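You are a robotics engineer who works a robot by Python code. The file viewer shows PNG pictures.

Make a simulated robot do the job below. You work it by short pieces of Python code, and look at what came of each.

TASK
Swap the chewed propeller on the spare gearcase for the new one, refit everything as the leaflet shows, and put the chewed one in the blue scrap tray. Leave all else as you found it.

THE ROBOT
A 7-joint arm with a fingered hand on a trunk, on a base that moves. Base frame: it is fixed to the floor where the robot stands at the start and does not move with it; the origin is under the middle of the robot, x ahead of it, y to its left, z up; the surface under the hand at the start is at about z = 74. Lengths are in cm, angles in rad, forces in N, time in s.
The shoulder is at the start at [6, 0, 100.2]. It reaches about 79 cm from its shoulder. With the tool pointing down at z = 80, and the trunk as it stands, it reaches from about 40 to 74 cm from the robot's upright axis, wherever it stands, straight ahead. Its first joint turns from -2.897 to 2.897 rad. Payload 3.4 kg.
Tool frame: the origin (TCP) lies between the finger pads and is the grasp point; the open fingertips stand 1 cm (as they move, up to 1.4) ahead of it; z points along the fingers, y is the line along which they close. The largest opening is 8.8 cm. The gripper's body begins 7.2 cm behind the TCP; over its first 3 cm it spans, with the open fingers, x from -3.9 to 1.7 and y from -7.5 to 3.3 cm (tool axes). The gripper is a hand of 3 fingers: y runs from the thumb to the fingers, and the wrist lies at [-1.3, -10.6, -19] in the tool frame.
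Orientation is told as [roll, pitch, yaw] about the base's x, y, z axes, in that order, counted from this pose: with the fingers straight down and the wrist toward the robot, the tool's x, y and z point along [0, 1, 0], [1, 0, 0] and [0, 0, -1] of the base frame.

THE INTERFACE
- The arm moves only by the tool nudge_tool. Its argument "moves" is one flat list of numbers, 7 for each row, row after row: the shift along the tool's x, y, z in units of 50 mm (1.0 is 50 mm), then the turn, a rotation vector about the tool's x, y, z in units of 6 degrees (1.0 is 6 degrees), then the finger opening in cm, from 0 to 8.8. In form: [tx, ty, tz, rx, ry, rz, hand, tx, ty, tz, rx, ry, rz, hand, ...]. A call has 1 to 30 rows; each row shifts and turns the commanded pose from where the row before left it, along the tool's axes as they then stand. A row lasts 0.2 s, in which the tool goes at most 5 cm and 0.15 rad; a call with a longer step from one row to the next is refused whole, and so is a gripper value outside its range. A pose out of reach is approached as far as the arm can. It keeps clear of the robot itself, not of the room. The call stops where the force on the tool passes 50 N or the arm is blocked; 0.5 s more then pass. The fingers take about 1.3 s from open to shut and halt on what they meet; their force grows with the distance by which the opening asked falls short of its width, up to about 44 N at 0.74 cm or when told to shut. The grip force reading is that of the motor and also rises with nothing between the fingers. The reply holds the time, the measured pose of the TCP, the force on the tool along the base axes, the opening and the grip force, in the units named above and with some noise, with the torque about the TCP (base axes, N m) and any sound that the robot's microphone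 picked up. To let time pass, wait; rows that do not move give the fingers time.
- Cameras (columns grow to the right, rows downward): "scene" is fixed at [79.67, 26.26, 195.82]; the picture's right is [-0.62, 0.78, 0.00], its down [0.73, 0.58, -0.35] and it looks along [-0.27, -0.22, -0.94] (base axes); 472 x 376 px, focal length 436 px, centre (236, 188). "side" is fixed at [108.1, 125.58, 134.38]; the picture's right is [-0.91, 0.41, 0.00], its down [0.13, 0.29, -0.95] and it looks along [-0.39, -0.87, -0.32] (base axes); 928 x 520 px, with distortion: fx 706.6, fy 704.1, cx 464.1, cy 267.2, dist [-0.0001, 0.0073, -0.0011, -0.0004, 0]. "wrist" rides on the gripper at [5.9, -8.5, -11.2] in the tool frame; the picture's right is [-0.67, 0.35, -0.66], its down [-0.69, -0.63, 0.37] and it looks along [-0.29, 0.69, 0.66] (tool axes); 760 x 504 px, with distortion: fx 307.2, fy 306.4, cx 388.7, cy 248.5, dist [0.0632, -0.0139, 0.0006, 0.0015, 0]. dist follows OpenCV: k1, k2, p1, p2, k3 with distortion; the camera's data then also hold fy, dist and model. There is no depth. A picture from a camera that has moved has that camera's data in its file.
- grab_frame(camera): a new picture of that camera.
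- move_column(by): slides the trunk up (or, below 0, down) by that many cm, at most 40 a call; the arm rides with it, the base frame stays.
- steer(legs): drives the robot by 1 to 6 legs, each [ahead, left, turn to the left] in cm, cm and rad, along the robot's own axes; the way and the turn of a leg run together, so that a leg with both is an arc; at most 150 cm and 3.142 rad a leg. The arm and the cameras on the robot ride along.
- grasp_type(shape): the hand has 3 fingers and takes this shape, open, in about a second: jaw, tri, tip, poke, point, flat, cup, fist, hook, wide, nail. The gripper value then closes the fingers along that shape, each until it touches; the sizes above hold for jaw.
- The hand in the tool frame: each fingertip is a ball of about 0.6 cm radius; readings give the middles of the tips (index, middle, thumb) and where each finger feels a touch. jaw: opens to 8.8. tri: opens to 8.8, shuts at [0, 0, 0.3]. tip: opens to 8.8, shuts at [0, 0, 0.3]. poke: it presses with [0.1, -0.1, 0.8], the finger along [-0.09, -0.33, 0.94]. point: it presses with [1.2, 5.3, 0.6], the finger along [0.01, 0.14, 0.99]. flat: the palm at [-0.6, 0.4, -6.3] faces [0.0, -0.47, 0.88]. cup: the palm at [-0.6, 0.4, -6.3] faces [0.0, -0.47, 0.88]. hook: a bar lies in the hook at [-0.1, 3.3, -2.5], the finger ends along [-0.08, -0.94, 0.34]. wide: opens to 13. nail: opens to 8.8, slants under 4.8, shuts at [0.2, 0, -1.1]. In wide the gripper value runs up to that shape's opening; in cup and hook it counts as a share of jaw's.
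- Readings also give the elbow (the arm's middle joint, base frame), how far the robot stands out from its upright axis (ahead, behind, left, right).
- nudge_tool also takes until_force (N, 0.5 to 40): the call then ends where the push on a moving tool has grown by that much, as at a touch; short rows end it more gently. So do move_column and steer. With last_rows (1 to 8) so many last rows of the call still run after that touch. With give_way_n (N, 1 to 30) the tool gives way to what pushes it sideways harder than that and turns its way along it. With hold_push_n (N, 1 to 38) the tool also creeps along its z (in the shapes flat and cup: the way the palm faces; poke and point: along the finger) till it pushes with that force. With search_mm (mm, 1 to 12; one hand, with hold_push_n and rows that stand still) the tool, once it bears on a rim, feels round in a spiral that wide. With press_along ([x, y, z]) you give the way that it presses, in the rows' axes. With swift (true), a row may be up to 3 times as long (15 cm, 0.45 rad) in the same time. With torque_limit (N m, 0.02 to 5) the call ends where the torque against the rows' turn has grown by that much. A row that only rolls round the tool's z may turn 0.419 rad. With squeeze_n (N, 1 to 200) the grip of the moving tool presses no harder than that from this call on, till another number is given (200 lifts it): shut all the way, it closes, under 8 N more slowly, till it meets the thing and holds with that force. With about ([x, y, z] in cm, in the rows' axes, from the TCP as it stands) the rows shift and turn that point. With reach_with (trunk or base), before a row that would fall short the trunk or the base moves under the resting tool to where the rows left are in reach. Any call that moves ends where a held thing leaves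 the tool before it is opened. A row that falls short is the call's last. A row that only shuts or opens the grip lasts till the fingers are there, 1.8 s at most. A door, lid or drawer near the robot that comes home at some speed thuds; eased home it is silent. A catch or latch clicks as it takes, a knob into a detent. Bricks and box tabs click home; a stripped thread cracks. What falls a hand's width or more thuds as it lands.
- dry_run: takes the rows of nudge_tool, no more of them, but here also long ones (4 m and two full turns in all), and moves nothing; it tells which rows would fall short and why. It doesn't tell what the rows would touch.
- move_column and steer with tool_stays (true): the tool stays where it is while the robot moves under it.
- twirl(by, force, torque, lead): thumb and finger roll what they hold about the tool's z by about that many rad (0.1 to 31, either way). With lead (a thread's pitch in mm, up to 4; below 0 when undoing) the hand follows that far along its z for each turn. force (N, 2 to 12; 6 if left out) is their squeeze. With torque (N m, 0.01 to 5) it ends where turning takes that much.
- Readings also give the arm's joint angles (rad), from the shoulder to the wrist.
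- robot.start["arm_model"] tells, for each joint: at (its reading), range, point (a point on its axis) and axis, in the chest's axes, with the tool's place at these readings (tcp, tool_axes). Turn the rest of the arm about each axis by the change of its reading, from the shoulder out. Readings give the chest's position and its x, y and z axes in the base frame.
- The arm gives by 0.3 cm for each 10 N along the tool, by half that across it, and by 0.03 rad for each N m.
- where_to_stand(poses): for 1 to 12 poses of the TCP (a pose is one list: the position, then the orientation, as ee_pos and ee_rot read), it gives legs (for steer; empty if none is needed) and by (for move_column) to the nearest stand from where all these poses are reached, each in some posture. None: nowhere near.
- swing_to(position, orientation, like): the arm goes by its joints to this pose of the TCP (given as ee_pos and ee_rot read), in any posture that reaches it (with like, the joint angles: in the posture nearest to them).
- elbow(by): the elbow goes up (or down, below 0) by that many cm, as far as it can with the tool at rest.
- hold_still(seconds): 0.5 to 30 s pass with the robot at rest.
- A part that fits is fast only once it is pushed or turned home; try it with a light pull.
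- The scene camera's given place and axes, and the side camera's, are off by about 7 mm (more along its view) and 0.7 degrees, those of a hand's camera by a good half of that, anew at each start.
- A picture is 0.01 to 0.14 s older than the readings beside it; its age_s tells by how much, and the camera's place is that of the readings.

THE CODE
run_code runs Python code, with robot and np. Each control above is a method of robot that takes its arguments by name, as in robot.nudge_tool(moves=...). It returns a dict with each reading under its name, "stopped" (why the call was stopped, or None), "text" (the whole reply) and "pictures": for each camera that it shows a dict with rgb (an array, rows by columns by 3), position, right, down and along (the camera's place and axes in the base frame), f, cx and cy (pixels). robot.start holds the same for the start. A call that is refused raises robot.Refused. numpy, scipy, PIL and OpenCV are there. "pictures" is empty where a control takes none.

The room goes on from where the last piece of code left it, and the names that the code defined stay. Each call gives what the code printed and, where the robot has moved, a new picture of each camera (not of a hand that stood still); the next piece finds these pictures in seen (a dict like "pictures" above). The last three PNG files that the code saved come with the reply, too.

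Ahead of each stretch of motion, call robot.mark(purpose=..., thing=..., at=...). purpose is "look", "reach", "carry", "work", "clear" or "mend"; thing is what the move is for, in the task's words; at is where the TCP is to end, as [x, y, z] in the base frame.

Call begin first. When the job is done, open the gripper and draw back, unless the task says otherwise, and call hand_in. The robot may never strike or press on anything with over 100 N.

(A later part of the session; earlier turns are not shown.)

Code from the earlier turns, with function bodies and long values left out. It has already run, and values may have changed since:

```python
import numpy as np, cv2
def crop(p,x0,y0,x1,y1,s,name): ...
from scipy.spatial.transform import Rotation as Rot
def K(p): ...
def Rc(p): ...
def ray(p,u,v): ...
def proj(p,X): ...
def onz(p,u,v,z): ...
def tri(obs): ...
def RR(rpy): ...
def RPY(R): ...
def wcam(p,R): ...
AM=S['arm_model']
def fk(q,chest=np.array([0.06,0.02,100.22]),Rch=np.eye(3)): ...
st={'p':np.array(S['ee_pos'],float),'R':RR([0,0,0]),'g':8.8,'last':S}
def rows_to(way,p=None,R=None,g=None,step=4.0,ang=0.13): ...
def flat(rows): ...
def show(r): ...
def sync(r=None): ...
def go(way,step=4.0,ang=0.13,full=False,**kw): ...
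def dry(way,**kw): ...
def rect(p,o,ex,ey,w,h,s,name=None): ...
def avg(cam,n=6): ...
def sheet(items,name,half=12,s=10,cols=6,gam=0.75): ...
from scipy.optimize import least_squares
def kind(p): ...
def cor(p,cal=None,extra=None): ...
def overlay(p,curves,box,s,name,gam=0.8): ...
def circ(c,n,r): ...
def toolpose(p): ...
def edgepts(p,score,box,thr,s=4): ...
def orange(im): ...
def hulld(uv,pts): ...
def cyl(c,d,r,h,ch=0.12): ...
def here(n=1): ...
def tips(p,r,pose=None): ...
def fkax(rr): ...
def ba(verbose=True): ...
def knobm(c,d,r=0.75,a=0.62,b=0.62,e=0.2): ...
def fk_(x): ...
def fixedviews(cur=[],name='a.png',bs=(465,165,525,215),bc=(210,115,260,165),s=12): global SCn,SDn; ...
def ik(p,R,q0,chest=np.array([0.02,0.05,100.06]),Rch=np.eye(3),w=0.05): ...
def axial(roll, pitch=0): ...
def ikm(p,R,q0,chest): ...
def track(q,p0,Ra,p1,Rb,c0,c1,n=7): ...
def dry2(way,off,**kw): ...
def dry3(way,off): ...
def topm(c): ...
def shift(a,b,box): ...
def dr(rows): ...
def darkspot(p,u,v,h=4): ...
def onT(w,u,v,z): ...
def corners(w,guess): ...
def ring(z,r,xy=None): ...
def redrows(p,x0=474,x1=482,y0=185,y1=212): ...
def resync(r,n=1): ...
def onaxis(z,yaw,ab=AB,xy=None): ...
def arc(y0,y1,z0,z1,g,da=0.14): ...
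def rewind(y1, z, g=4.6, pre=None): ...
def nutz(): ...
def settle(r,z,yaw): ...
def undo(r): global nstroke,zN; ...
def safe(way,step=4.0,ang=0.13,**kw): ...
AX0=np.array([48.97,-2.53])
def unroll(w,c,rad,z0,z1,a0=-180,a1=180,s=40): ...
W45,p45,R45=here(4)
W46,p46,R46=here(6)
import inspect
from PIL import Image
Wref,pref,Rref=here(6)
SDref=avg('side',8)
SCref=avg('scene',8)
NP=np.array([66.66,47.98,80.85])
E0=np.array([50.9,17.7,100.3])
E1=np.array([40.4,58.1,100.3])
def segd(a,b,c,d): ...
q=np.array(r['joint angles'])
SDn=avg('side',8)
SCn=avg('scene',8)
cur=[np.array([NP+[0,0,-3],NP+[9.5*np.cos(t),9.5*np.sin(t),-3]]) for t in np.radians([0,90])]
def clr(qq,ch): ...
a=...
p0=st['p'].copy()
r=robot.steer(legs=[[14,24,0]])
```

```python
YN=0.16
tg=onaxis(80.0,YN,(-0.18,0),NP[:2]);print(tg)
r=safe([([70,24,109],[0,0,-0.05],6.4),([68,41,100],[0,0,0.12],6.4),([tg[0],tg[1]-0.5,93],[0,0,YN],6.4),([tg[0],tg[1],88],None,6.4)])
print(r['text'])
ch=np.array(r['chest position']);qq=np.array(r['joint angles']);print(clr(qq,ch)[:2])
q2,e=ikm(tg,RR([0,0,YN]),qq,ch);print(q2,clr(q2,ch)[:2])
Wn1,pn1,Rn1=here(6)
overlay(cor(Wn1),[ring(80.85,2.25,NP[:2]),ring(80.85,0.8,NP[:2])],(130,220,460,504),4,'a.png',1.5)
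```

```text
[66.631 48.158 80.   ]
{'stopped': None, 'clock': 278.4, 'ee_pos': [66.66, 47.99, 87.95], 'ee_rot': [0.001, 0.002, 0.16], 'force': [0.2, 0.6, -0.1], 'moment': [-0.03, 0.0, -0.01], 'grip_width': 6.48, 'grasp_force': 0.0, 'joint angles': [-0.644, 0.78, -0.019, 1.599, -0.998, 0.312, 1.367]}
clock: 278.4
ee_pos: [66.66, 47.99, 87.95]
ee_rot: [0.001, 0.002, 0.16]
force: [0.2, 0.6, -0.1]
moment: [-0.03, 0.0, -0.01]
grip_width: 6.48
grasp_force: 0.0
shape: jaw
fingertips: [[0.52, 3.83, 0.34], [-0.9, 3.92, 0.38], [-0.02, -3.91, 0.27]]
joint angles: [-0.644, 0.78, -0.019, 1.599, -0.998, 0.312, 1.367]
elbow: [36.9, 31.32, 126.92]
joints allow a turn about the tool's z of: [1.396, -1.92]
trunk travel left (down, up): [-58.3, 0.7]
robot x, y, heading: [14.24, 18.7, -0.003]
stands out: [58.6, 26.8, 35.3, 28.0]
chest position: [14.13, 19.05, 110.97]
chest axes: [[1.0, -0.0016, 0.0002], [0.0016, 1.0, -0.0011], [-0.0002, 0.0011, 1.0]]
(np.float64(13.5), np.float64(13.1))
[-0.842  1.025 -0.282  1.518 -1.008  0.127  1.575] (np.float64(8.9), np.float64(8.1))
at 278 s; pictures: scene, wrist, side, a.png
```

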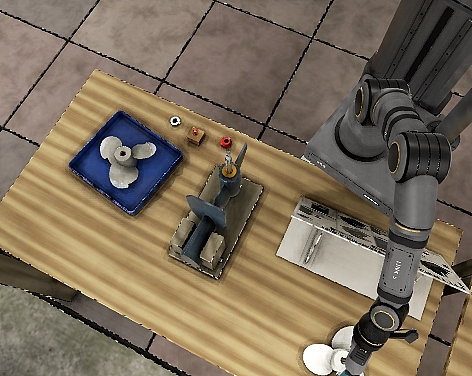

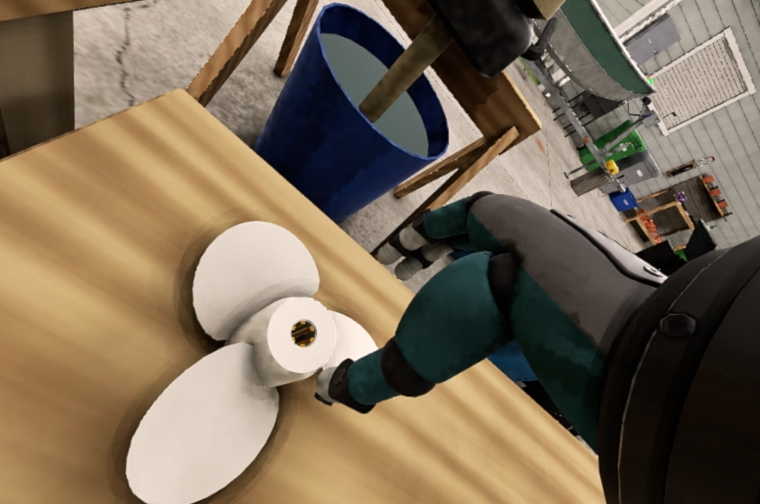

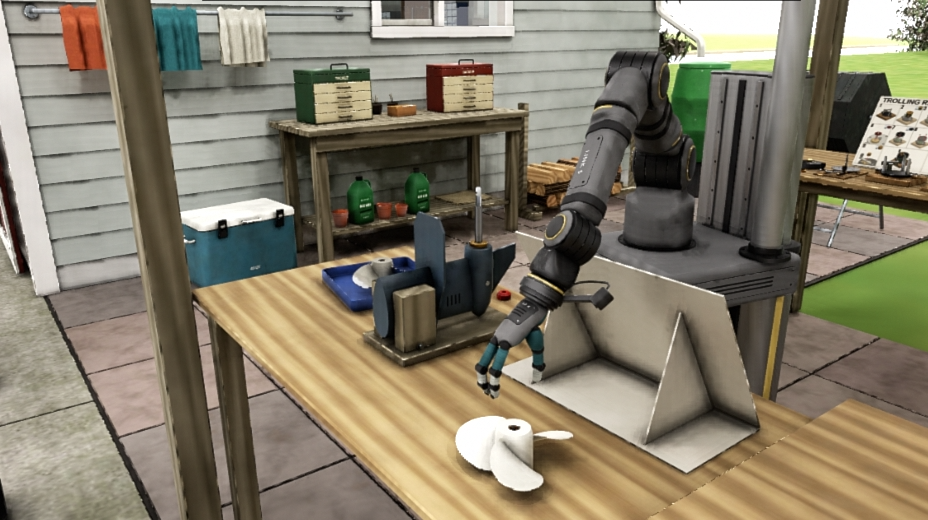

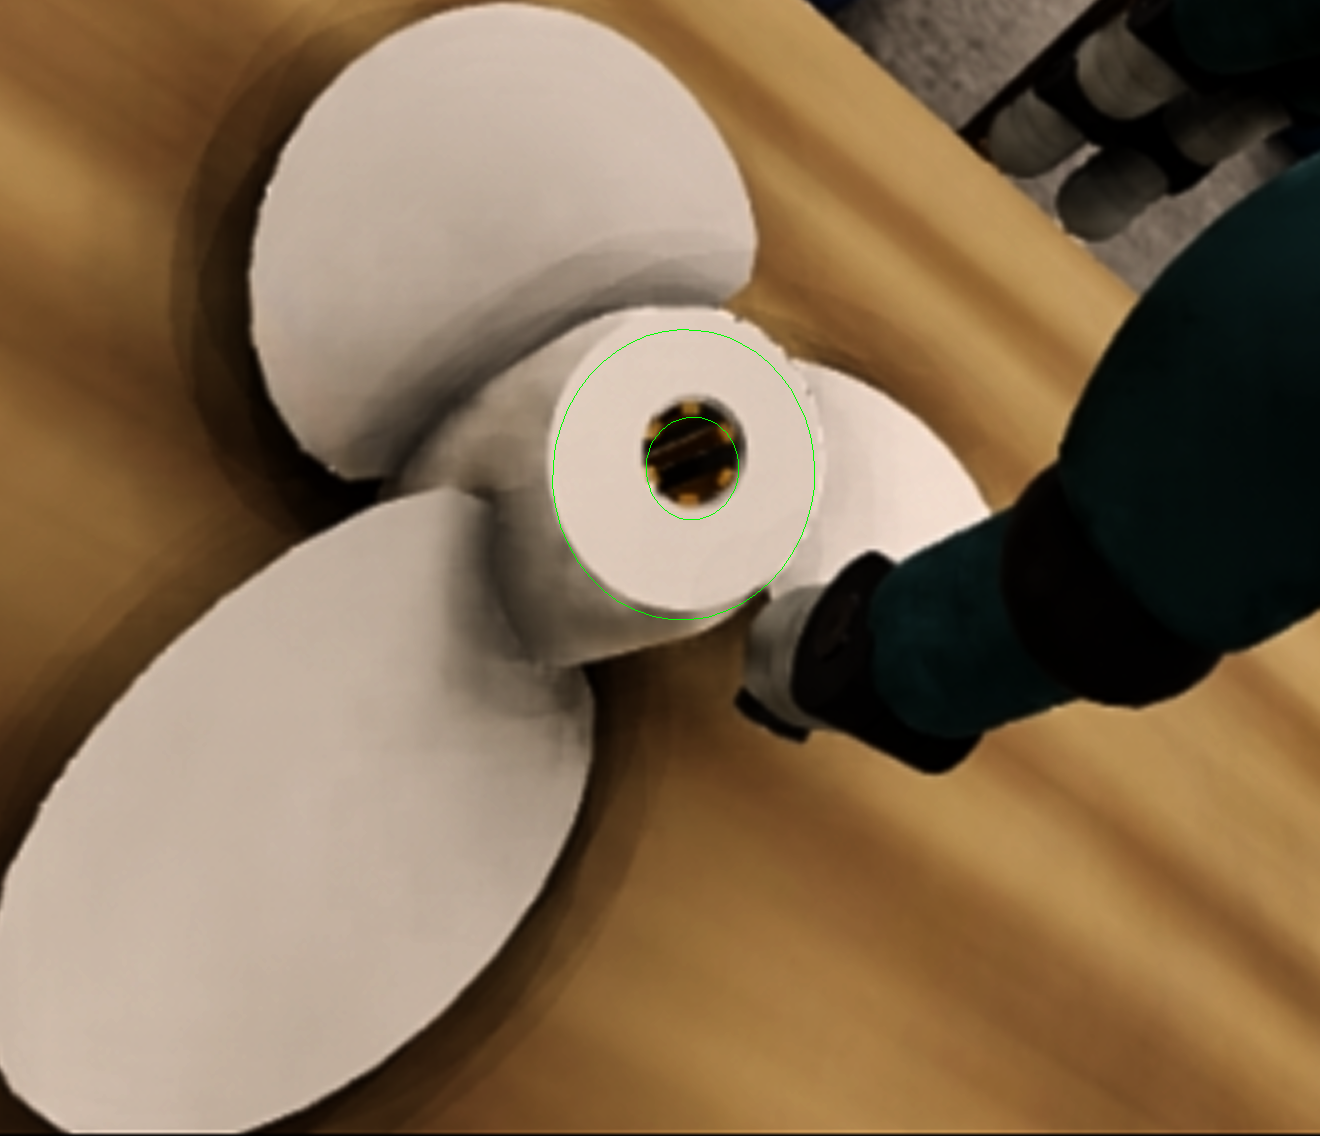

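```python
W=cor(Wn1)
for z in [80.7,80.85,81.0]: print(z,onz(W,303.5,332.75,z))
# hub rim
rim=[(548,460),(690,611),(822,450),(690,306),(575,560),(590,350)]
for z in [80.7,80.85,81.0]:
    P=np.array([onz(W,130+u/4,220+v/4,z) for u,v in rim]);
    s=least_squares(lambda c:np.linalg.norm(P[:,:2]-c[:2],axis=1)-c[2],[66.6,48,2.3]);print(z,s.x,np.abs(s.fun).max())
T=np.array([onz(W,130+u/4,220+v/4,80.75) for u,v in [(691,409),(727,432),(726,478),(689,498),(652,476),(654,430)]]);c=T.mean(0)
az=np.degrees(np.arctan2(T[:,1]-c[1],T[:,0]-c[0]));print(c,az,az%60,np.linalg.norm(T-c,axis=1))
To=np.array([onT(W46,u,v,-0.7) for u,v in [(378.1,292.3),(389.2,297.6),(393,312),(386.1,321.3),(374.9,315.9),(371.3,301.5)]]);co=To.mean(0)
D=(R46@(To-co).T).T;azo=np.degrees(np.arctan2(D[:,1],D[:,0]));print(co,azo,azo%60,np.linalg.norm(D,axis=1))
# side view check of top height
SDn=avg('side',8);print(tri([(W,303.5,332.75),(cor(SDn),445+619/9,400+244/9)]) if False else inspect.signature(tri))
```

```text
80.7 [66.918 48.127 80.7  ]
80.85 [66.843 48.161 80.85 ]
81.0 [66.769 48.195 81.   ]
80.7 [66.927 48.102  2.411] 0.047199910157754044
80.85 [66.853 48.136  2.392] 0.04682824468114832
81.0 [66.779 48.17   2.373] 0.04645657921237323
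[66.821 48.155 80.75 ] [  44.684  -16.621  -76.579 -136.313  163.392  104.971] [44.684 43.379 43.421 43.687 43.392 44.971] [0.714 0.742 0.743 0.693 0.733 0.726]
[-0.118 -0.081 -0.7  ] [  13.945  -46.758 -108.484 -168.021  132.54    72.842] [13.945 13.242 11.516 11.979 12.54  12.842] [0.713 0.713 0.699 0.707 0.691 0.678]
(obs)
at 278 s; pictures: none, as the robot has not moved
```

```python
NPc=np.array([66.83,48.15])
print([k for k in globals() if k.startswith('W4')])
u1=unroll(Wn1,NPc,2.8,74,81.5,0,360,s=50)
u2=unroll(W45,AX0,2.8,93.0,100.5,0,360,s=50) if 'W45' in globals() else unroll(W46,AX0,2.8,93.0,100.5,0,360,s=50)
Image.fromarray(np.vstack([(255*(u1/255.)**2).astype(np.uint8),u2])).save('a.png')
print(toolpose(W45)[0] if 'W45' in globals() else None,p46)
print(tri([(W,303.5,332.75),(cor(SDn),445+619/9,400+244/9),(cor(SCn),295+580/12,306+651/12)]))
```

```text
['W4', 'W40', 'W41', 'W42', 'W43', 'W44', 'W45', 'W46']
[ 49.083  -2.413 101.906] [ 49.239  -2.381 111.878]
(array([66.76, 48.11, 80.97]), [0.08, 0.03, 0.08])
at 278 s; pictures: a.png
```

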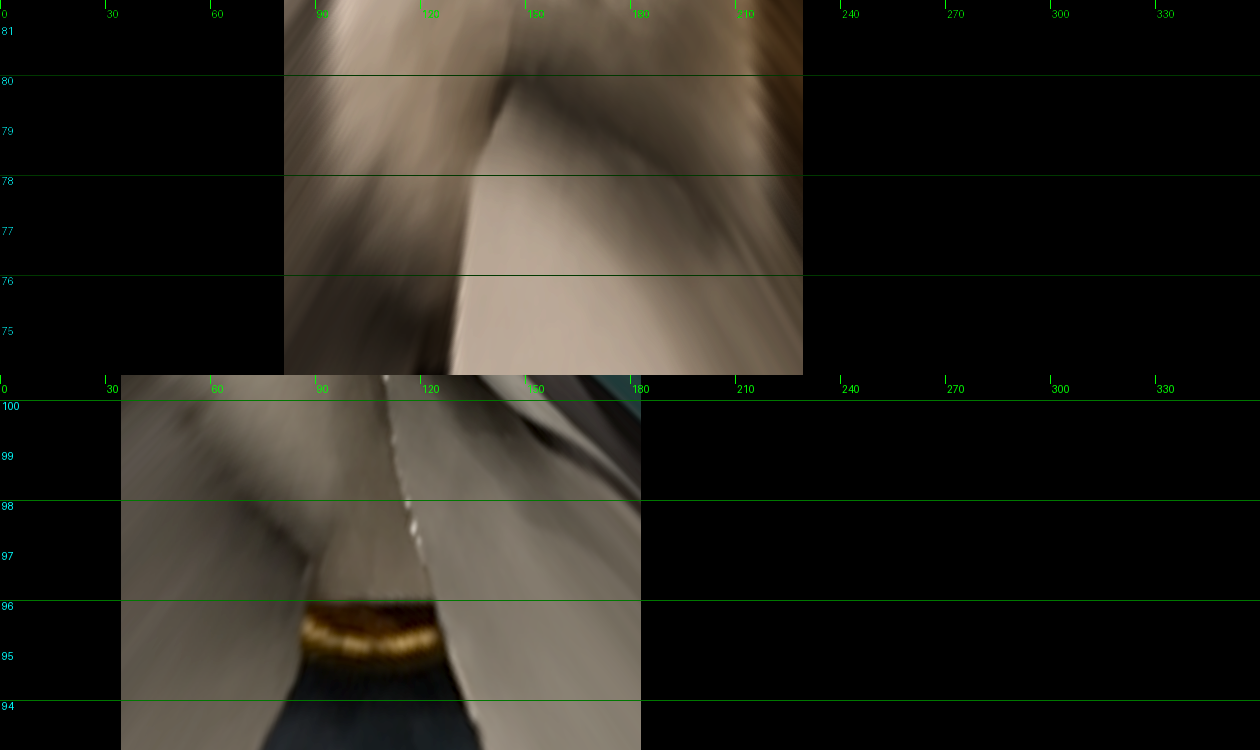

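```python
YN=-0.082;NPc=np.array([66.79,48.13])
tg=onaxis(80.1,YN,(-0.16,-0.03),NPc);print(tg)
q2,e=ikm(tg,RR([0,0,YN]),qq,ch);print(q2,clr(q2,ch)[:2])
robot.mark(purpose='reach',thing='new propeller',at=list(tg))
r=safe([(tg+[0,0,2.6],[0,0,YN],6.4,2.5),(tg,None,6.4,1.0)],until_force=4)
print(r['text']);print(clr(np.array(r['joint angles']),np.array(r['chest position']))[:2])
Wn2,pn2,Rn2=here(4)
print(onT(Wn2,382,306,-0.8))
overlay(cor(Wn2),[],(280,220,460,400),5,'a.png',1.2)
```

```text
[66.833 48.287 80.1  ]
[-0.807  1.047 -0.18   1.434 -0.988  0.371  1.717] (np.float64(9.3), np.float64(8.3))
{'stopped': None, 'clock': 282.0, 'ee_pos': [66.77, 48.22, 80.1], 'ee_rot': [-0.002, 0.0, -0.081], 'force': [0.2, -0.5, -0.7], 'moment': [0.01, -0.01, 0.01], 'grip_width': 6.48, 'grasp_force': 0.0, 'joint angles': [-0.819, 1.045, -0.19, 1.44, -0.981, 0.365, 1.717]}
clock: 282.0
ee_pos: [66.77, 48.22, 80.1]
ee_rot: [-0.002, 0.0, -0.081]
force: [0.2, -0.5, -0.7]
moment: [0.01, -0.01, 0.01]
grip_width: 6.48
grasp_force: 0.0
shape: jaw
fingertips: [[0.52, 3.83, 0.34], [-0.9, 3.92, 0.38], [-0.02, -3.91, 0.27]]
joint angles: [-0.819, 1.045, -0.19, 1.44, -0.981, 0.365, 1.717]
elbow: [37.09, 36.35, 121.19]
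joints allow a turn about the tool's z of: [1.047, -2.094]
trunk travel left (down, up): [-58.3, 0.7]
robot x, y, heading: [14.25, 18.7, -0.003]
stands out: [58.5, 26.8, 38.0, 28.0]
chest position: [14.13, 19.06, 110.97]
chest axes: [[1.0, -0.0017, 0.0001], [0.0017, 1.0, -0.0012], [-0.0001, 0.0012, 1.0]]
(np.float64(9.1), np.float64(8.2))
[-0.038 -0.14  -0.8  ]
at 282 s; pictures: scene, wrist, side, a.png
```

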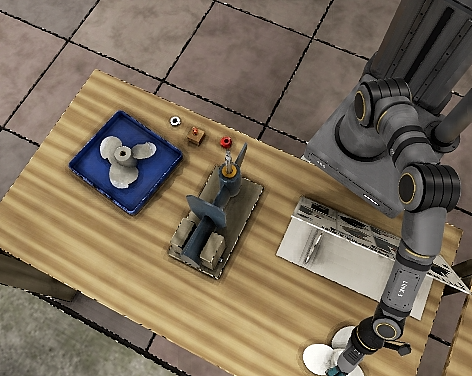

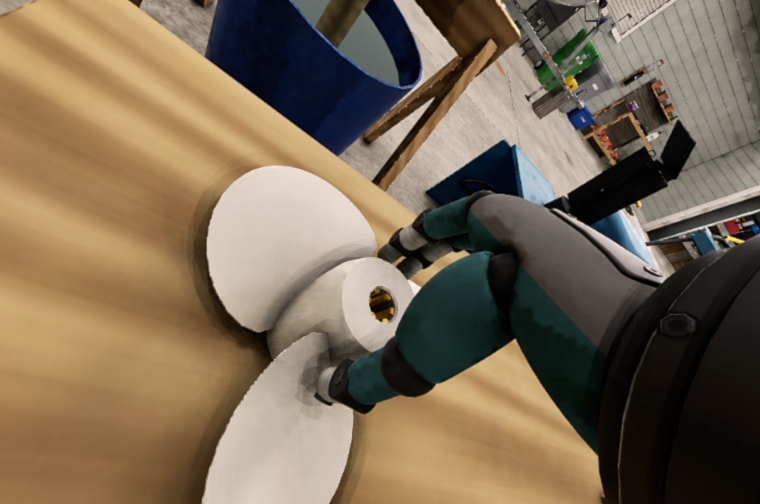

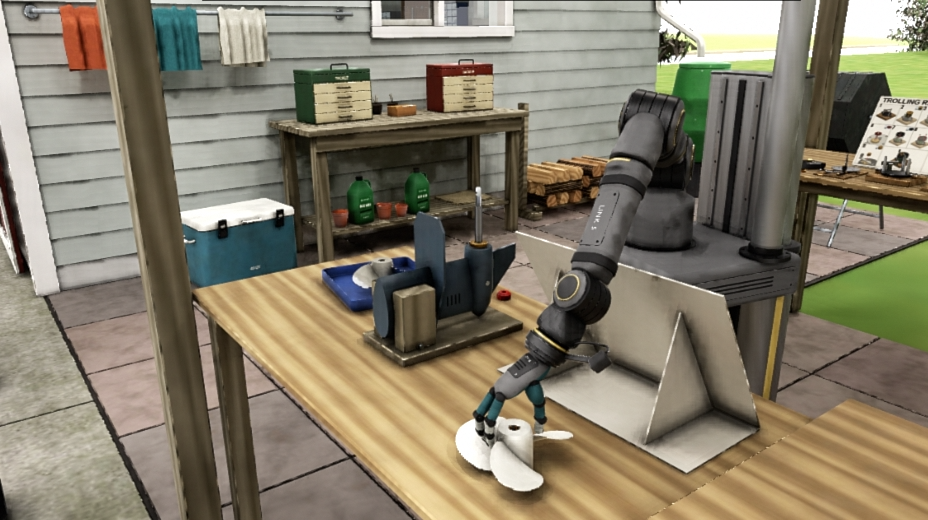

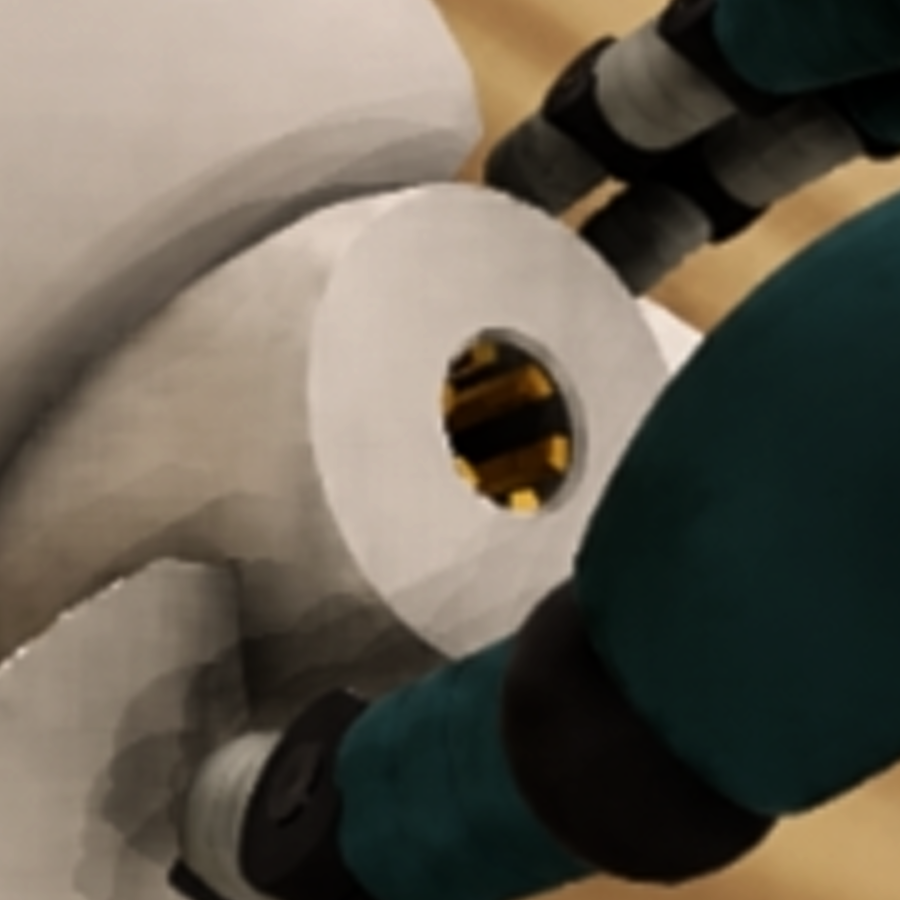

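```python
r=go([(None,None,0)],squeeze_n=25)
print(r['touch'] if 'touch' in r else None)
robot.mark(purpose='carry',thing='new propeller',at=[49.07,-2.29,99.05])
p0=st['p'].copy()
r=safe([(p0+[0,0,2],None,0,1.0),(p0+[0,0,8],None,0,3.0)])
print(r['text'])
Wn3,pn3,Rn3=here(6)
a=overlay(cor(Wn3),[],(330,250,430,350),7,None,1.0);b=overlay(cor(Wref),[],(330,250,430,350),7,None,0.8)
Image.fromarray(np.hstack([a,b])).save('a.png')
```

```text
{'stopped': None, 'clock': 283.5, 'ee_pos': [66.72, 48.19, 80.05], 'ee_rot': [-0.002, 0.0, -0.081], 'force': [-0.3, -0.7, 0.2], 'moment': [0.0, 0.06, -0.03], 'grip_width': 4.28, 'grasp_force': 25.7, 'joint angles': [-0.819, 1.047, -0.19, 1.442, -0.981, 0.365, 1.719]}
[[0.64, 2.61, 0.25], [-0.84, 2.48, 0.2], [-0.03, -2.73, 0.23]]
{'stopped': None, 'clock': 285.0, 'ee_pos': [66.78, 48.12, 88.02], 'ee_rot': [-0.004, 0.0, -0.081], 'force': [-0.5, 0.1, -3.3], 'moment': [-0.03, 0.02, -0.02], 'grip_width': 4.0, 'grasp_force': 25.1, 'joint angles': [-0.75, 0.82, -0.096, 1.527, -0.899, 0.478, 1.527]}
clock: 285.0
ee_pos: [66.78, 48.12, 88.02]
ee_rot: [-0.004, 0.0, -0.081]
force: [-0.5, 0.1, -3.3]
moment: [-0.03, 0.02, -0.02]
grip_width: 4.0
grasp_force: 25.1
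shape: jaw
fingertips: [[0.61, 2.88, 0.31], [-0.86, 2.76, 0.3], [0.04, -3.04, 0.29]]
touch: [[0.58, 2.63, 0.27], [-0.84, 2.59, 0.29], [0.11, -2.68, 0.27]]
joint angles: [-0.75, 0.82, -0.096, 1.527, -0.899, 0.478, 1.527]
elbow: [36.21, 33.3, 126.51]
joints allow a turn about the tool's z of: [1.047, -2.094]
trunk travel left (down, up): [-58.3, 0.7]
robot x, y, heading: [14.25, 18.7, -0.003]
stands out: [58.0, 26.8, 37.9, 28.0]
chest position: [14.17, 19.08, 110.96]
chest axes: [[1.0, -0.0017, -0.0002], [0.0017, 1.0, -0.0014], [0.0002, 0.0014, 1.0]]
at 285 s; pictures: scene, wrist, side, a.png
```

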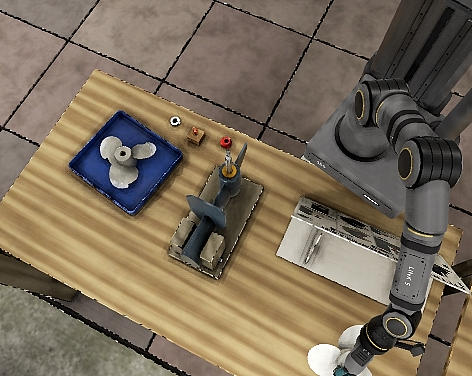

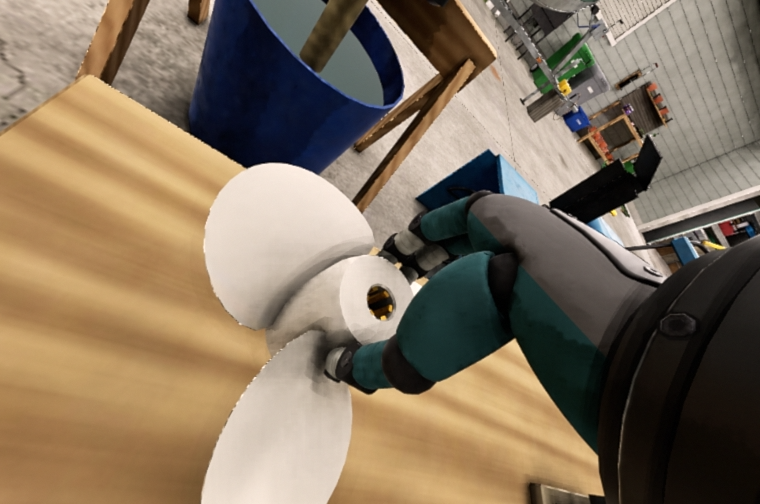

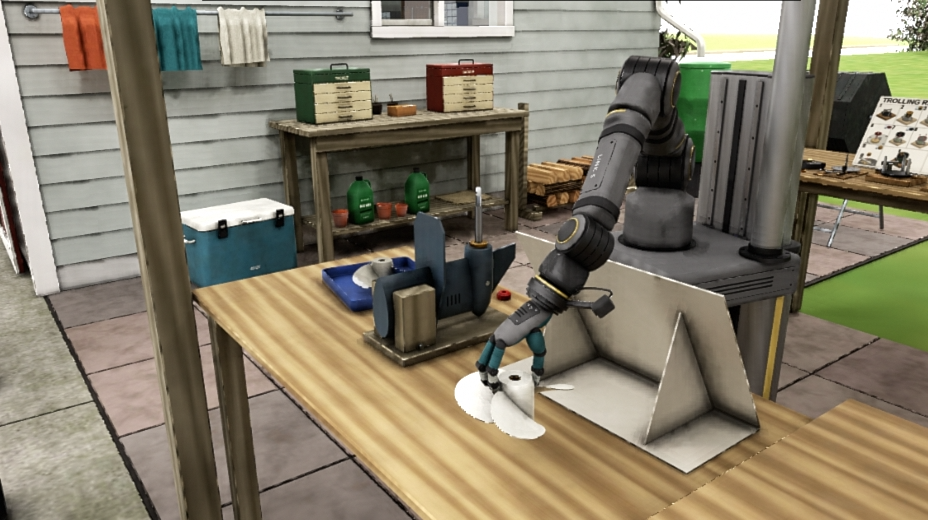

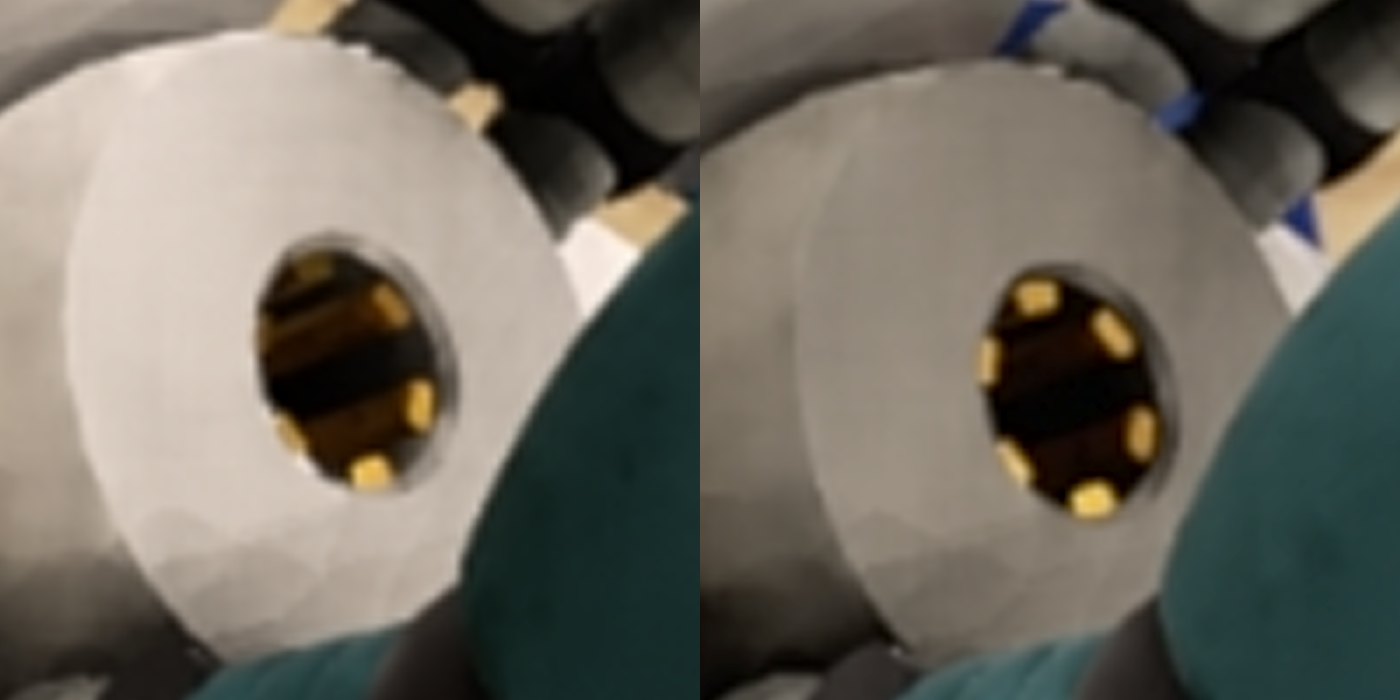

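```python
r=safe([([67.2,45,99],[0,0,-0.16],0),([69,35,109],[0,0,-0.38],0),([71.3,21.6,113.3],[0,0,-0.63],0)])
r=robot.steer(legs=[[-22.2,-23.9,0]]);print(r['text']);sync(r)
Wn4,pn4,Rn4=here(6)
a=overlay(cor(Wn4),[],(200,240,420,400),4,None,1.0);b=overlay(cor(Wref),[],(200,240,420,400),4,None,0.8)
Image.fromarray(np.hstack([a,b])).save('a.png');print(pn4,pref)
```

```text
{'stopped': None, 'clock': 287.9, 'ee_pos': [71.27, 21.55, 113.14], 'ee_rot': [0.001, 0.005, -0.629], 'force': [-0.2, -1.0, -5.4], 'moment': [-0.01, 0.02, -0.01], 'grip_width': 4.01, 'grasp_force': 24.7, 'joint angles': [-0.293, 0.314, -0.136, 1.449, -0.494, 0.965, 0.998]}
clock: 290.1
ee_pos: [49.23, -2.26, 113.15]
ee_rot: [0.001, 0.004, -0.626]
force: [0.1, 0.3, -4.3]
moment: [-0.03, 0.0, -0.01]
grip_width: 3.98
grasp_force: 25.2
shape: jaw
fingertips: [[0.37, 2.95, 0.26], [-0.83, 2.81, 0.37], [0.04, -3.04, 0.29]]
touch: [[0.42, 2.68, 0.29], [-0.78, 2.53, 0.42], [0.1, -2.58, 0.29]]
joint angles: [-0.295, 0.314, -0.136, 1.449, -0.494, 0.965, 1.0]
elbow: [9.33, -2.09, 134.61]
trunk travel left (down, up): [-58.3, 0.7]
robot x, y, heading: [-8.0, -5.23, 0.002]
stands out: [61.6, 27.0, 26.3, 26.3]
chest position: [-7.87, -4.8, 111.14]
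chest axes: [[1.0, -0.0003, -0.0005], [0.0003, 1.0, -0.0011], [0.0005, 0.0011, 1.0]]
[ 49.29   -2.26  113.145] [ 49.239  -2.381 111.878]
at 290 s; pictures: scene, wrist, side, a.png
```

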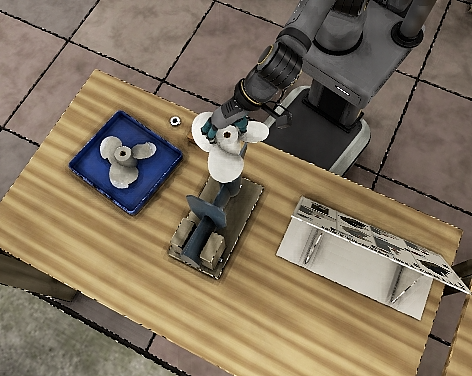

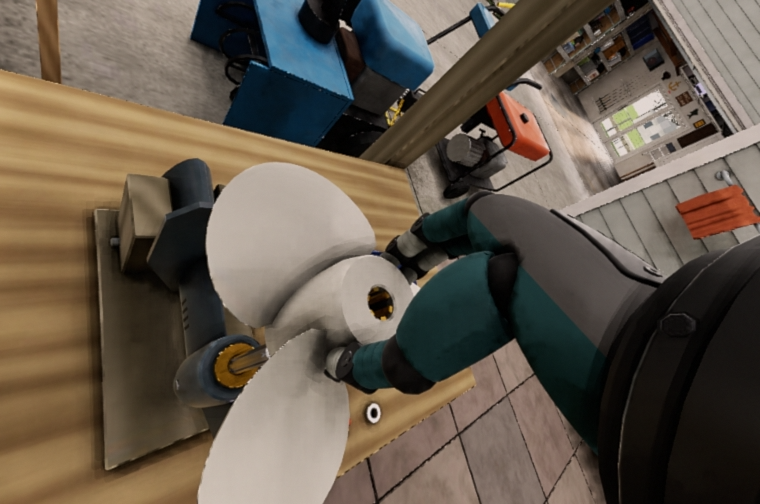

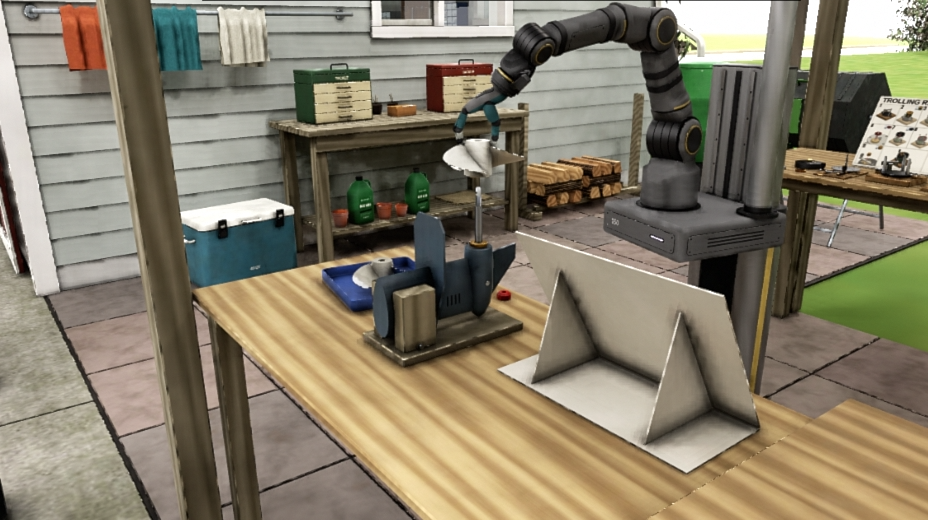

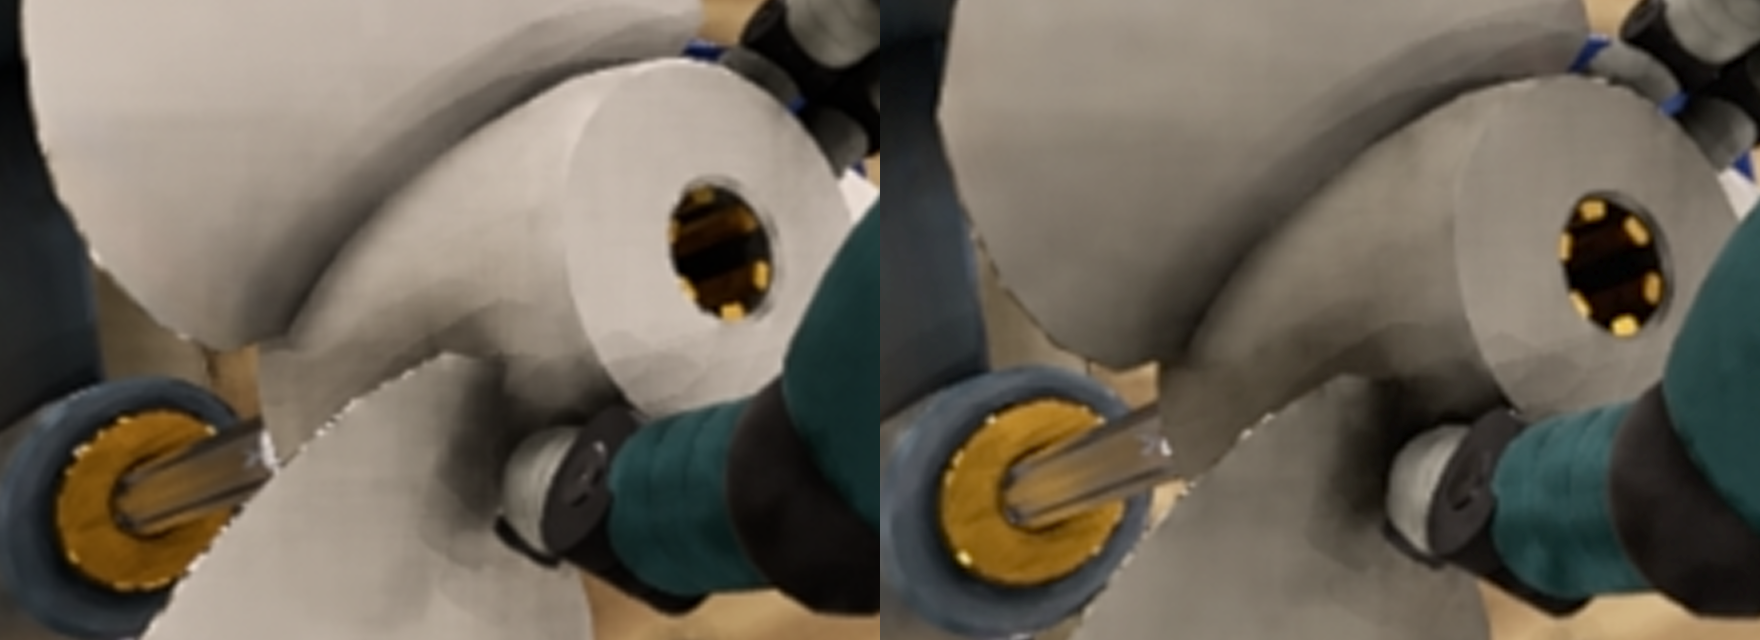

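```python
from scipy.ndimage import map_coordinates, gaussian_filter
from scipy.spatial import cKDTree
def whiteness(w):
    im=w['rgb'].astype(float);return im[...,2]
def contour(w,seed,th=125):
    b=cv2.resize(gaussian_filter(whiteness(w),0.6),None,fx=4,fy=4,interpolation=cv2.INTER_CUBIC)
    m=(b>th).astype(np.uint8);n,l=cv2.connectedComponents(m);mm=np.zeros_like(m)
    for s_ in seed: mm|=(l==l[s_[1]*4,s_[0]*4]).astype(np.uint8)
    cs,_=cv2.findContours(mm,cv2.RETR_EXTERNAL,cv2.CHAIN_APPROX_NONE)
    return (np.vstack([c[:,0] for c in cs])+0.5)/4-0.5
C1=contour(Wn1,[(250,260),(190,430),(355,335)]);C2=contour(Wn2,[(270,220),(260,450)]);C4=contour(Wn4,[(270,220),(260,450)])
ims=[]
for w,C in [(Wn1,C1),(Wn2,C2),(Wn4,C4)]:
    im=cv2.resize(w['rgb'][150:504,110:430],None,fx=2,fy=2,interpolation=cv2.INTER_CUBIC).copy()
    for u,v in C[::3]:
        x,y=int((u-110+0.5)*2),int((v-150+0.5)*2)
        if 0<=x<640 and 0<=y<708: im[y,x]=(255,0,0)
    ims.append(im)
Image.fromarray(np.hstack(ims)).save('a.png')
fixedviews([],'b.png',bs=(435,125,535,215),bc=(195,100,285,190),s=9)
```

```text
at 290 s; pictures: a.png, b.png
```

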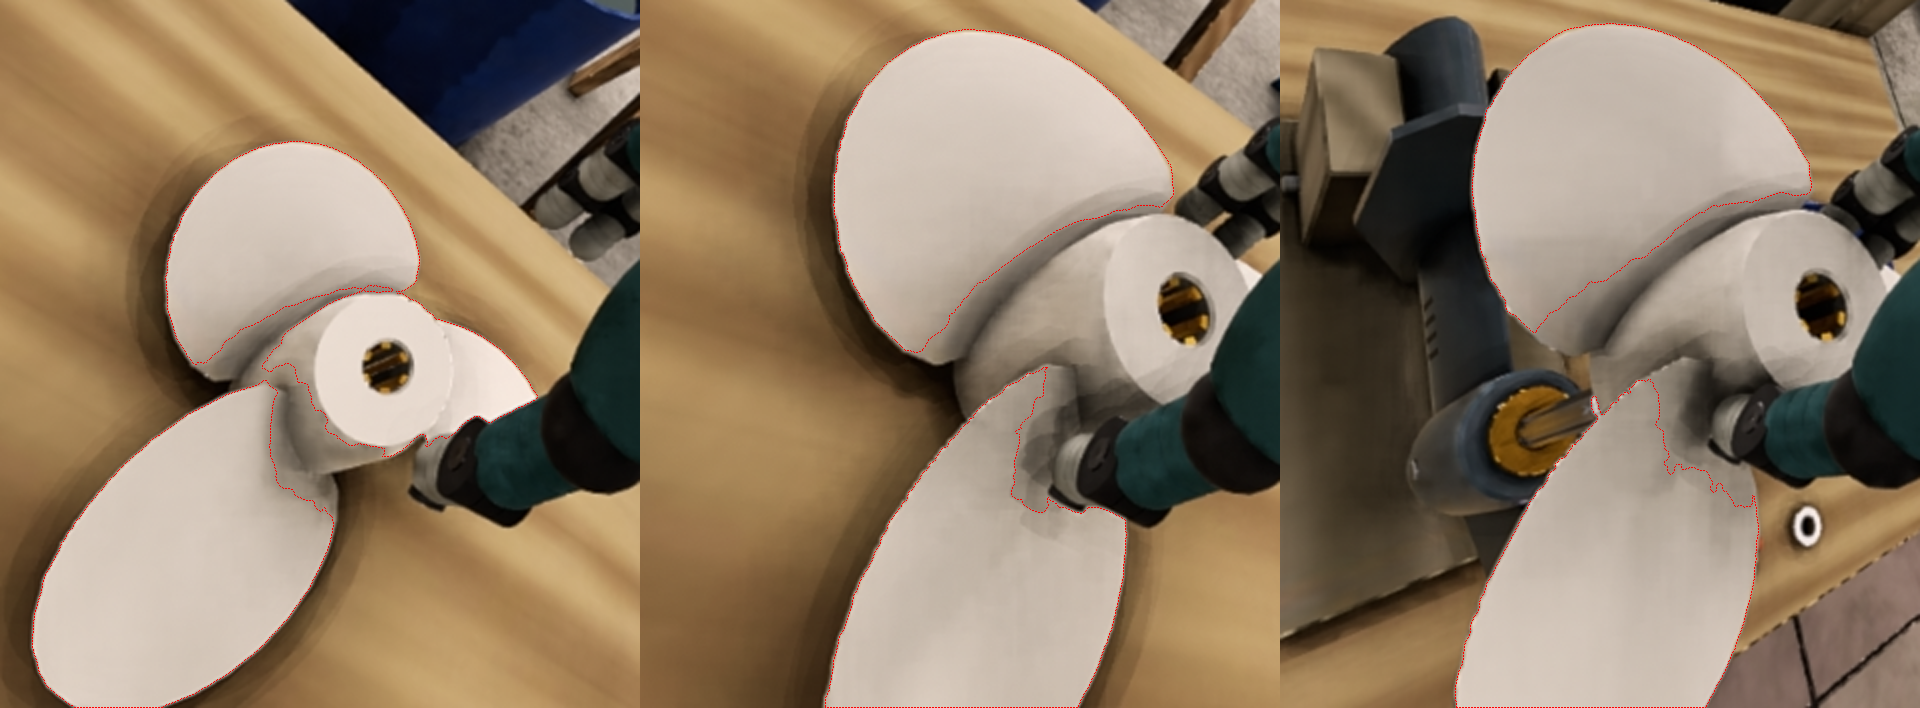

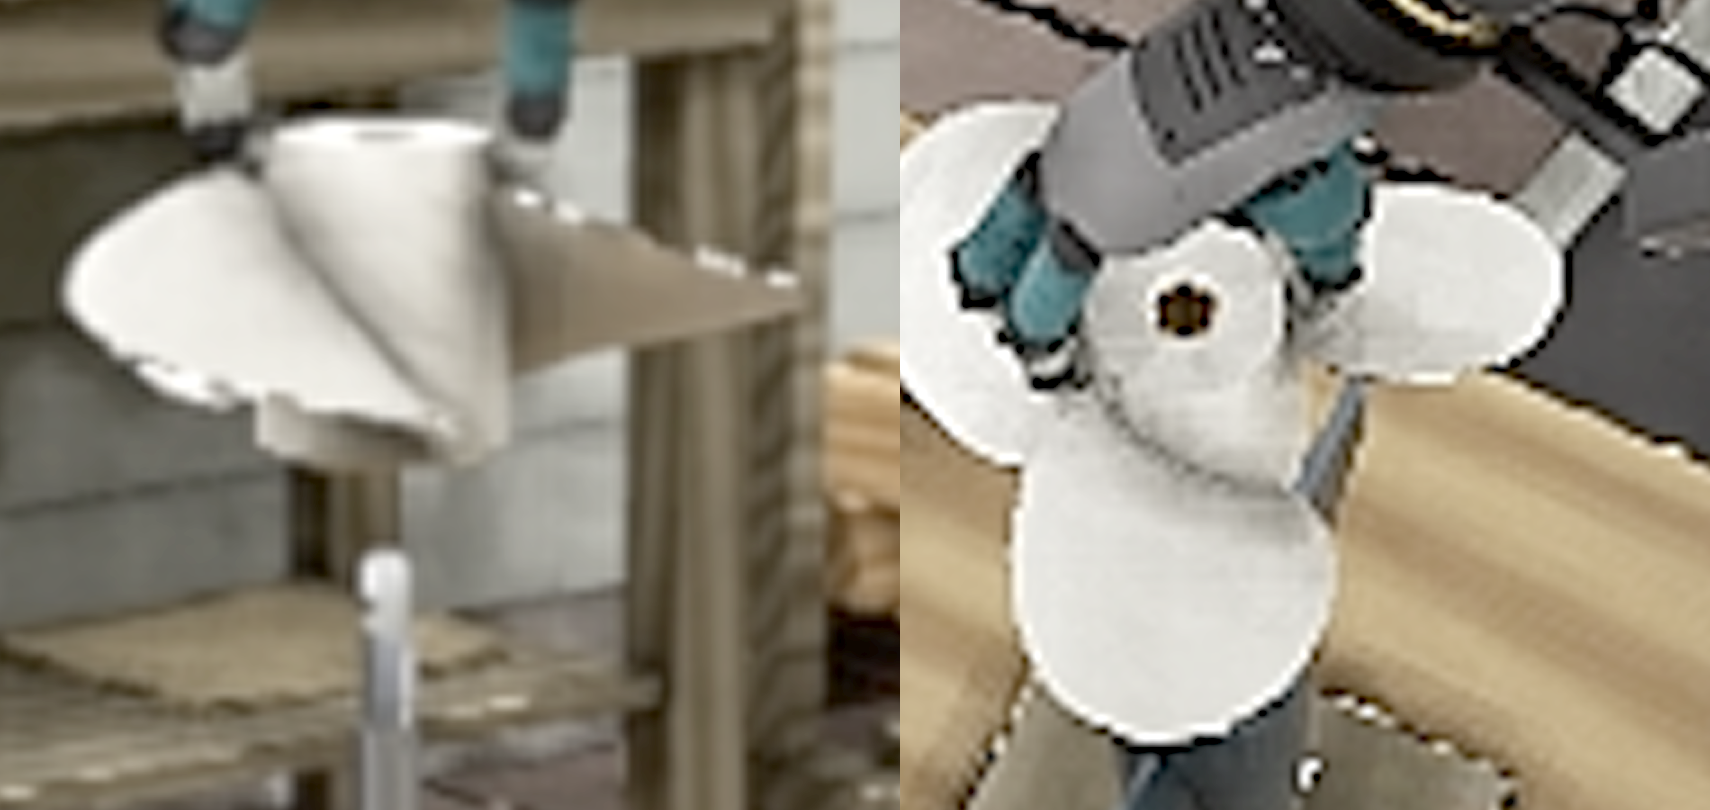

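```python
def sel(C,l0,l1,condB):
    x=(C[:,0]-110)*2;y=(C[:,1]-150)*2
    A=C[(y<l0[1]+(x-l0[0])*(l1[1]-l0[1])/(l1[0]-l0[0]))&(x<l1[0]+6)&(y<l0[1])]
    B=C[condB(x,y)&(y<698)];return A,B
A1,B1=sel(C1,(185,345),(418,255),lambda x,y:((x<245)&(y>395))|(y>535))
A2,B2=sel(C2,(255,325),(530,170),lambda x,y:((x<365)&(y>395))|(y>535))
A4,B4=sel(C4,(240,305),(528,165),lambda x,y:((x<300)&(y>470))|(y>530))
def traysT(w,C):
    p,R=toolpose(w);cw=cor(w);D=[]
    for u,v in C: o,d=ray(cw,u,v);D.append(R.T@d)
    return R.T@(o-p),np.array(D)
def bore(w,c0,rad=17):
    # centre of the hub's top face from its bore's dark edge
    b=gaussian_filter(w['rgb'][...,2].astype(float),0.5);pts=[]
    for t in np.linspace(0,2*np.pi,48,endpoint=False):
        rr=np.arange(rad+8,5,-0.1);v=map_coordinates(b,[c0[1]+rr*np.sin(t),c0[0]+rr*0.85*np.cos(t)],order=1);i=np.argmax(v<0.8*np.median(v[:30]));pts.append([c0[0]+rr[i]*0.85*np.cos(t),c0[1]+rr[i]*np.sin(t)])
    return np.array(pts)
H1=bore(Wn1,(303.5,332.7),13);H2=bore(Wn2,(382.5,304));H4=bore(Wn4,(381,302.5))
dat={k:[traysT(w,C) for C in Cs] for k,w,Cs in [(1,Wn1,(A1[::12],B1[::12],H1)),(2,Wn2,(A2[::12],B2[::12],H2)),(4,Wn4,(A4[::12],B4[::12],H4))]}
# prop frame: origin hub top centre, z up. pose = (t,Rm) tool<-prop
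def hit(o,D,t,Rm,S,th0):
    o=Rm.T@(o-t);D=D@Rm;s=(-3-o[2])/D[:,2]
    def F(s):
        X=o+D*s[:,None];r_=np.hypot(X[:,0],X[:,1]);th=(np.arctan2(X[:,1],X[:,0])-th0+np.pi)%(2*np.pi)-np.pi
        return X[:,2]-(S[0]+S[1]*th+S[2]*(r_-6)+S[3]*th*(r_-6)),X,r_,th
    for i in range(6):
        f=F(s)[0];g=(F(s+1e-3)[0]-f)/1e-3;s=s-np.clip(f/g,-2,2)
    _,X,r_,th=F(s);return r_,th
def outl(r_,th,Q):
    x=r_*np.cos(th)-5.5;y=r_*np.sin(th);a=np.arctan2(y,x)
    return np.hypot(x,y)-(Q[0]+sum(Q[2*k-1]*np.cos(k*a)+Q[2*k]*np.sin(k*a) for k in range(1,5)))
def res(x):
    S=x[:4];Q=x[4:13];rb=x[13];t1=np.r_[x[14:16],80.95];t2=x[16:19];t4=x[19:22];rv=x[22:25];out=[]
    for k,t,Rm in [(1,Rn1.T@(t1-pn1),Rn1.T),(2,t2,Rn2.T),(4,t4,Rot.from_rotvec(rv).as_matrix()@Rn2.T)]:
        for j,th0 in enumerate(np.radians([70,190])):
            out.append(outl(*hit(*dat[k][j],t,Rm,S,th0),Q))
        o,D=dat[k][2];o=Rm.T@(o-t);D=D@Rm;X=o+D*(-o[2]/D[:,2])[:,None];out.append(np.hypot(X[:,0],X[:,1])-rb)
    out.append((t2-Rn2.T@(t1-pn2))*0.3)
    return np.concatenate(out)
x0=np.r_[-3.3,-2.7,0,0,3.7,np.zeros(8),0.88,66.8,48.13,-0.15,-0.03,-0.85,-0.1,0.1,-0.75,0,0,0]
s=least_squares(res,x0,loss='soft_l1',f_scale=0.03);x=s.x
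np.set_printoptions(precision=3,suppress=True)
print('rms',np.sqrt(np.mean(s.fun**2)),'S',x[:4],'rb',x[13],'t1',x[14:16],'t2',x[16:19],'t4',x[19:22],'rv',x[22:25])
Rm4=Rot.from_rotvec(x[22:25]).as_matrix()@Rn2.T;t4=x[19:22]
print('axis in tool',Rm4[:,2],'bottom',t4-6.8*Rm4[:,2],'world top',pn4+Rn4@t4,'world bottom',pn4+Rn4@(t4-6.8*Rm4[:,2]),'axis world',Rn4@Rm4[:,2])
print('teeth az world',np.degrees(np.arctan2(*(Rn4@Rm4@[np.cos(np.radians(43.9)),np.sin(np.radians(43.9)),0])[1::-1]))%60)
```

```text
rms 0.05393049532773293 S [-3.476 -3.068 -0.091  0.066] rb 0.8886781069279742 t1 [66.821 48.172] t2 [-0.009 -0.038 -0.819] t4 [ 0.102 -0.    -0.801] rv [-0.     0.014  0.011]
axis in tool [-0.016  0.001 -1.   ] bottom [ 0.209 -0.008  5.998] world top [ 49.35   -2.179 113.946] world bottom [ 49.403  -2.071 107.147] axis world [-0.008 -0.016  1.   ]
teeth az world 11.98066885887656
at 290 s; pictures: none, as the robot has not moved
```

```python
def washer(w,c0):
    im=gaussian_filter(w['rgb'].astype(float),(0.5,0.5,0));sat=(im[...,0]-im[...,2])/(im.sum(2)+20);pts=[]
    for t in np.radians(np.arange(75,300,6)):
        rr=np.arange(14,32,0.1);v=map_coordinates(sat,[c0[1]+rr*np.sin(t),c0[0]+rr*np.cos(t)],order=1);i=np.argmax(v<0.2);pts.append([c0[0]+rr[i]*np.cos(t),c0[1]+rr[i]*np.sin(t)])
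    P=np.array([onz(cor(w),u,v,92.85) for u,v in pts]);s=least_squares(lambda c:np.linalg.norm(P[:,:2]-c[:2],axis=1)-c[2],[49,-2.5,1.8],loss='soft_l1',f_scale=0.03);return s.x,np.std(s.fun)
print(washer(Wn4,(238,365)),washer(Wref,(238.7,363)),washer(W46,(238.7,363)))
Ho=bore(Wref,(384.2,305.7));P=np.array([onT(Wref,u,v,-0.82) for u,v in Ho]);s=least_squares(lambda c:np.linalg.norm(P[:,:2]-c[:2],axis=1)-c[2],[0,0,.9],loss='soft_l1',f_scale=0.03);print('old top tool',s.x,pref+Rref@np.r_[s.x[:2],-0.82])
top=pn4+Rn4@t4;bot=pn4+Rn4@(t4-6.8*Rm4[:,2])
cur=[ring(top[2],2.38,top[:2]),ring(top[2],0.88,top[:2]),ring(bot[2],2.75,bot[:2]),np.array([[*AX0,104.45],[*AX0,93]])]
a=overlay(cor(SDn),cur,(455,125,505,205),10,None,0.9);b=overlay(cor(SCn),cur,(210,115,250,155),20,None,0.9)
Image.fromarray(np.hstack([a,b])).save('a.png')
ot=pref+Rref@np.r_[s.x[:2],-0.82]
cur=[ring(ot[2],2.38,ot[:2]),ring(ot[2],0.88,ot[:2]),ring(ot[2]-6.8,2.75,ot[:2]),np.array([[*AX0,104.45],[*AX0,93]])]
a=overlay(cor(SDref),cur,(455,125,505,205),10,None,0.9);b=overlay(cor(SCref),cur,(210,115,250,155),20,None,0.9)
Image.fromarray(np.hstack([a,b])).save('b.png')
```

```text
(array([49.024, -2.501,  2.004]), np.float64(0.03272570366096582)) (array([49.042, -2.454,  1.988]), np.float64(0.027749422425286493)) (array([49.04 , -2.456,  1.988]), np.float64(0.027422662874170778))
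old top tool [-0.152 -0.027  0.91 ] [ 49.127  -2.486 112.698]
at 290 s; pictures: a.png, b.png
```

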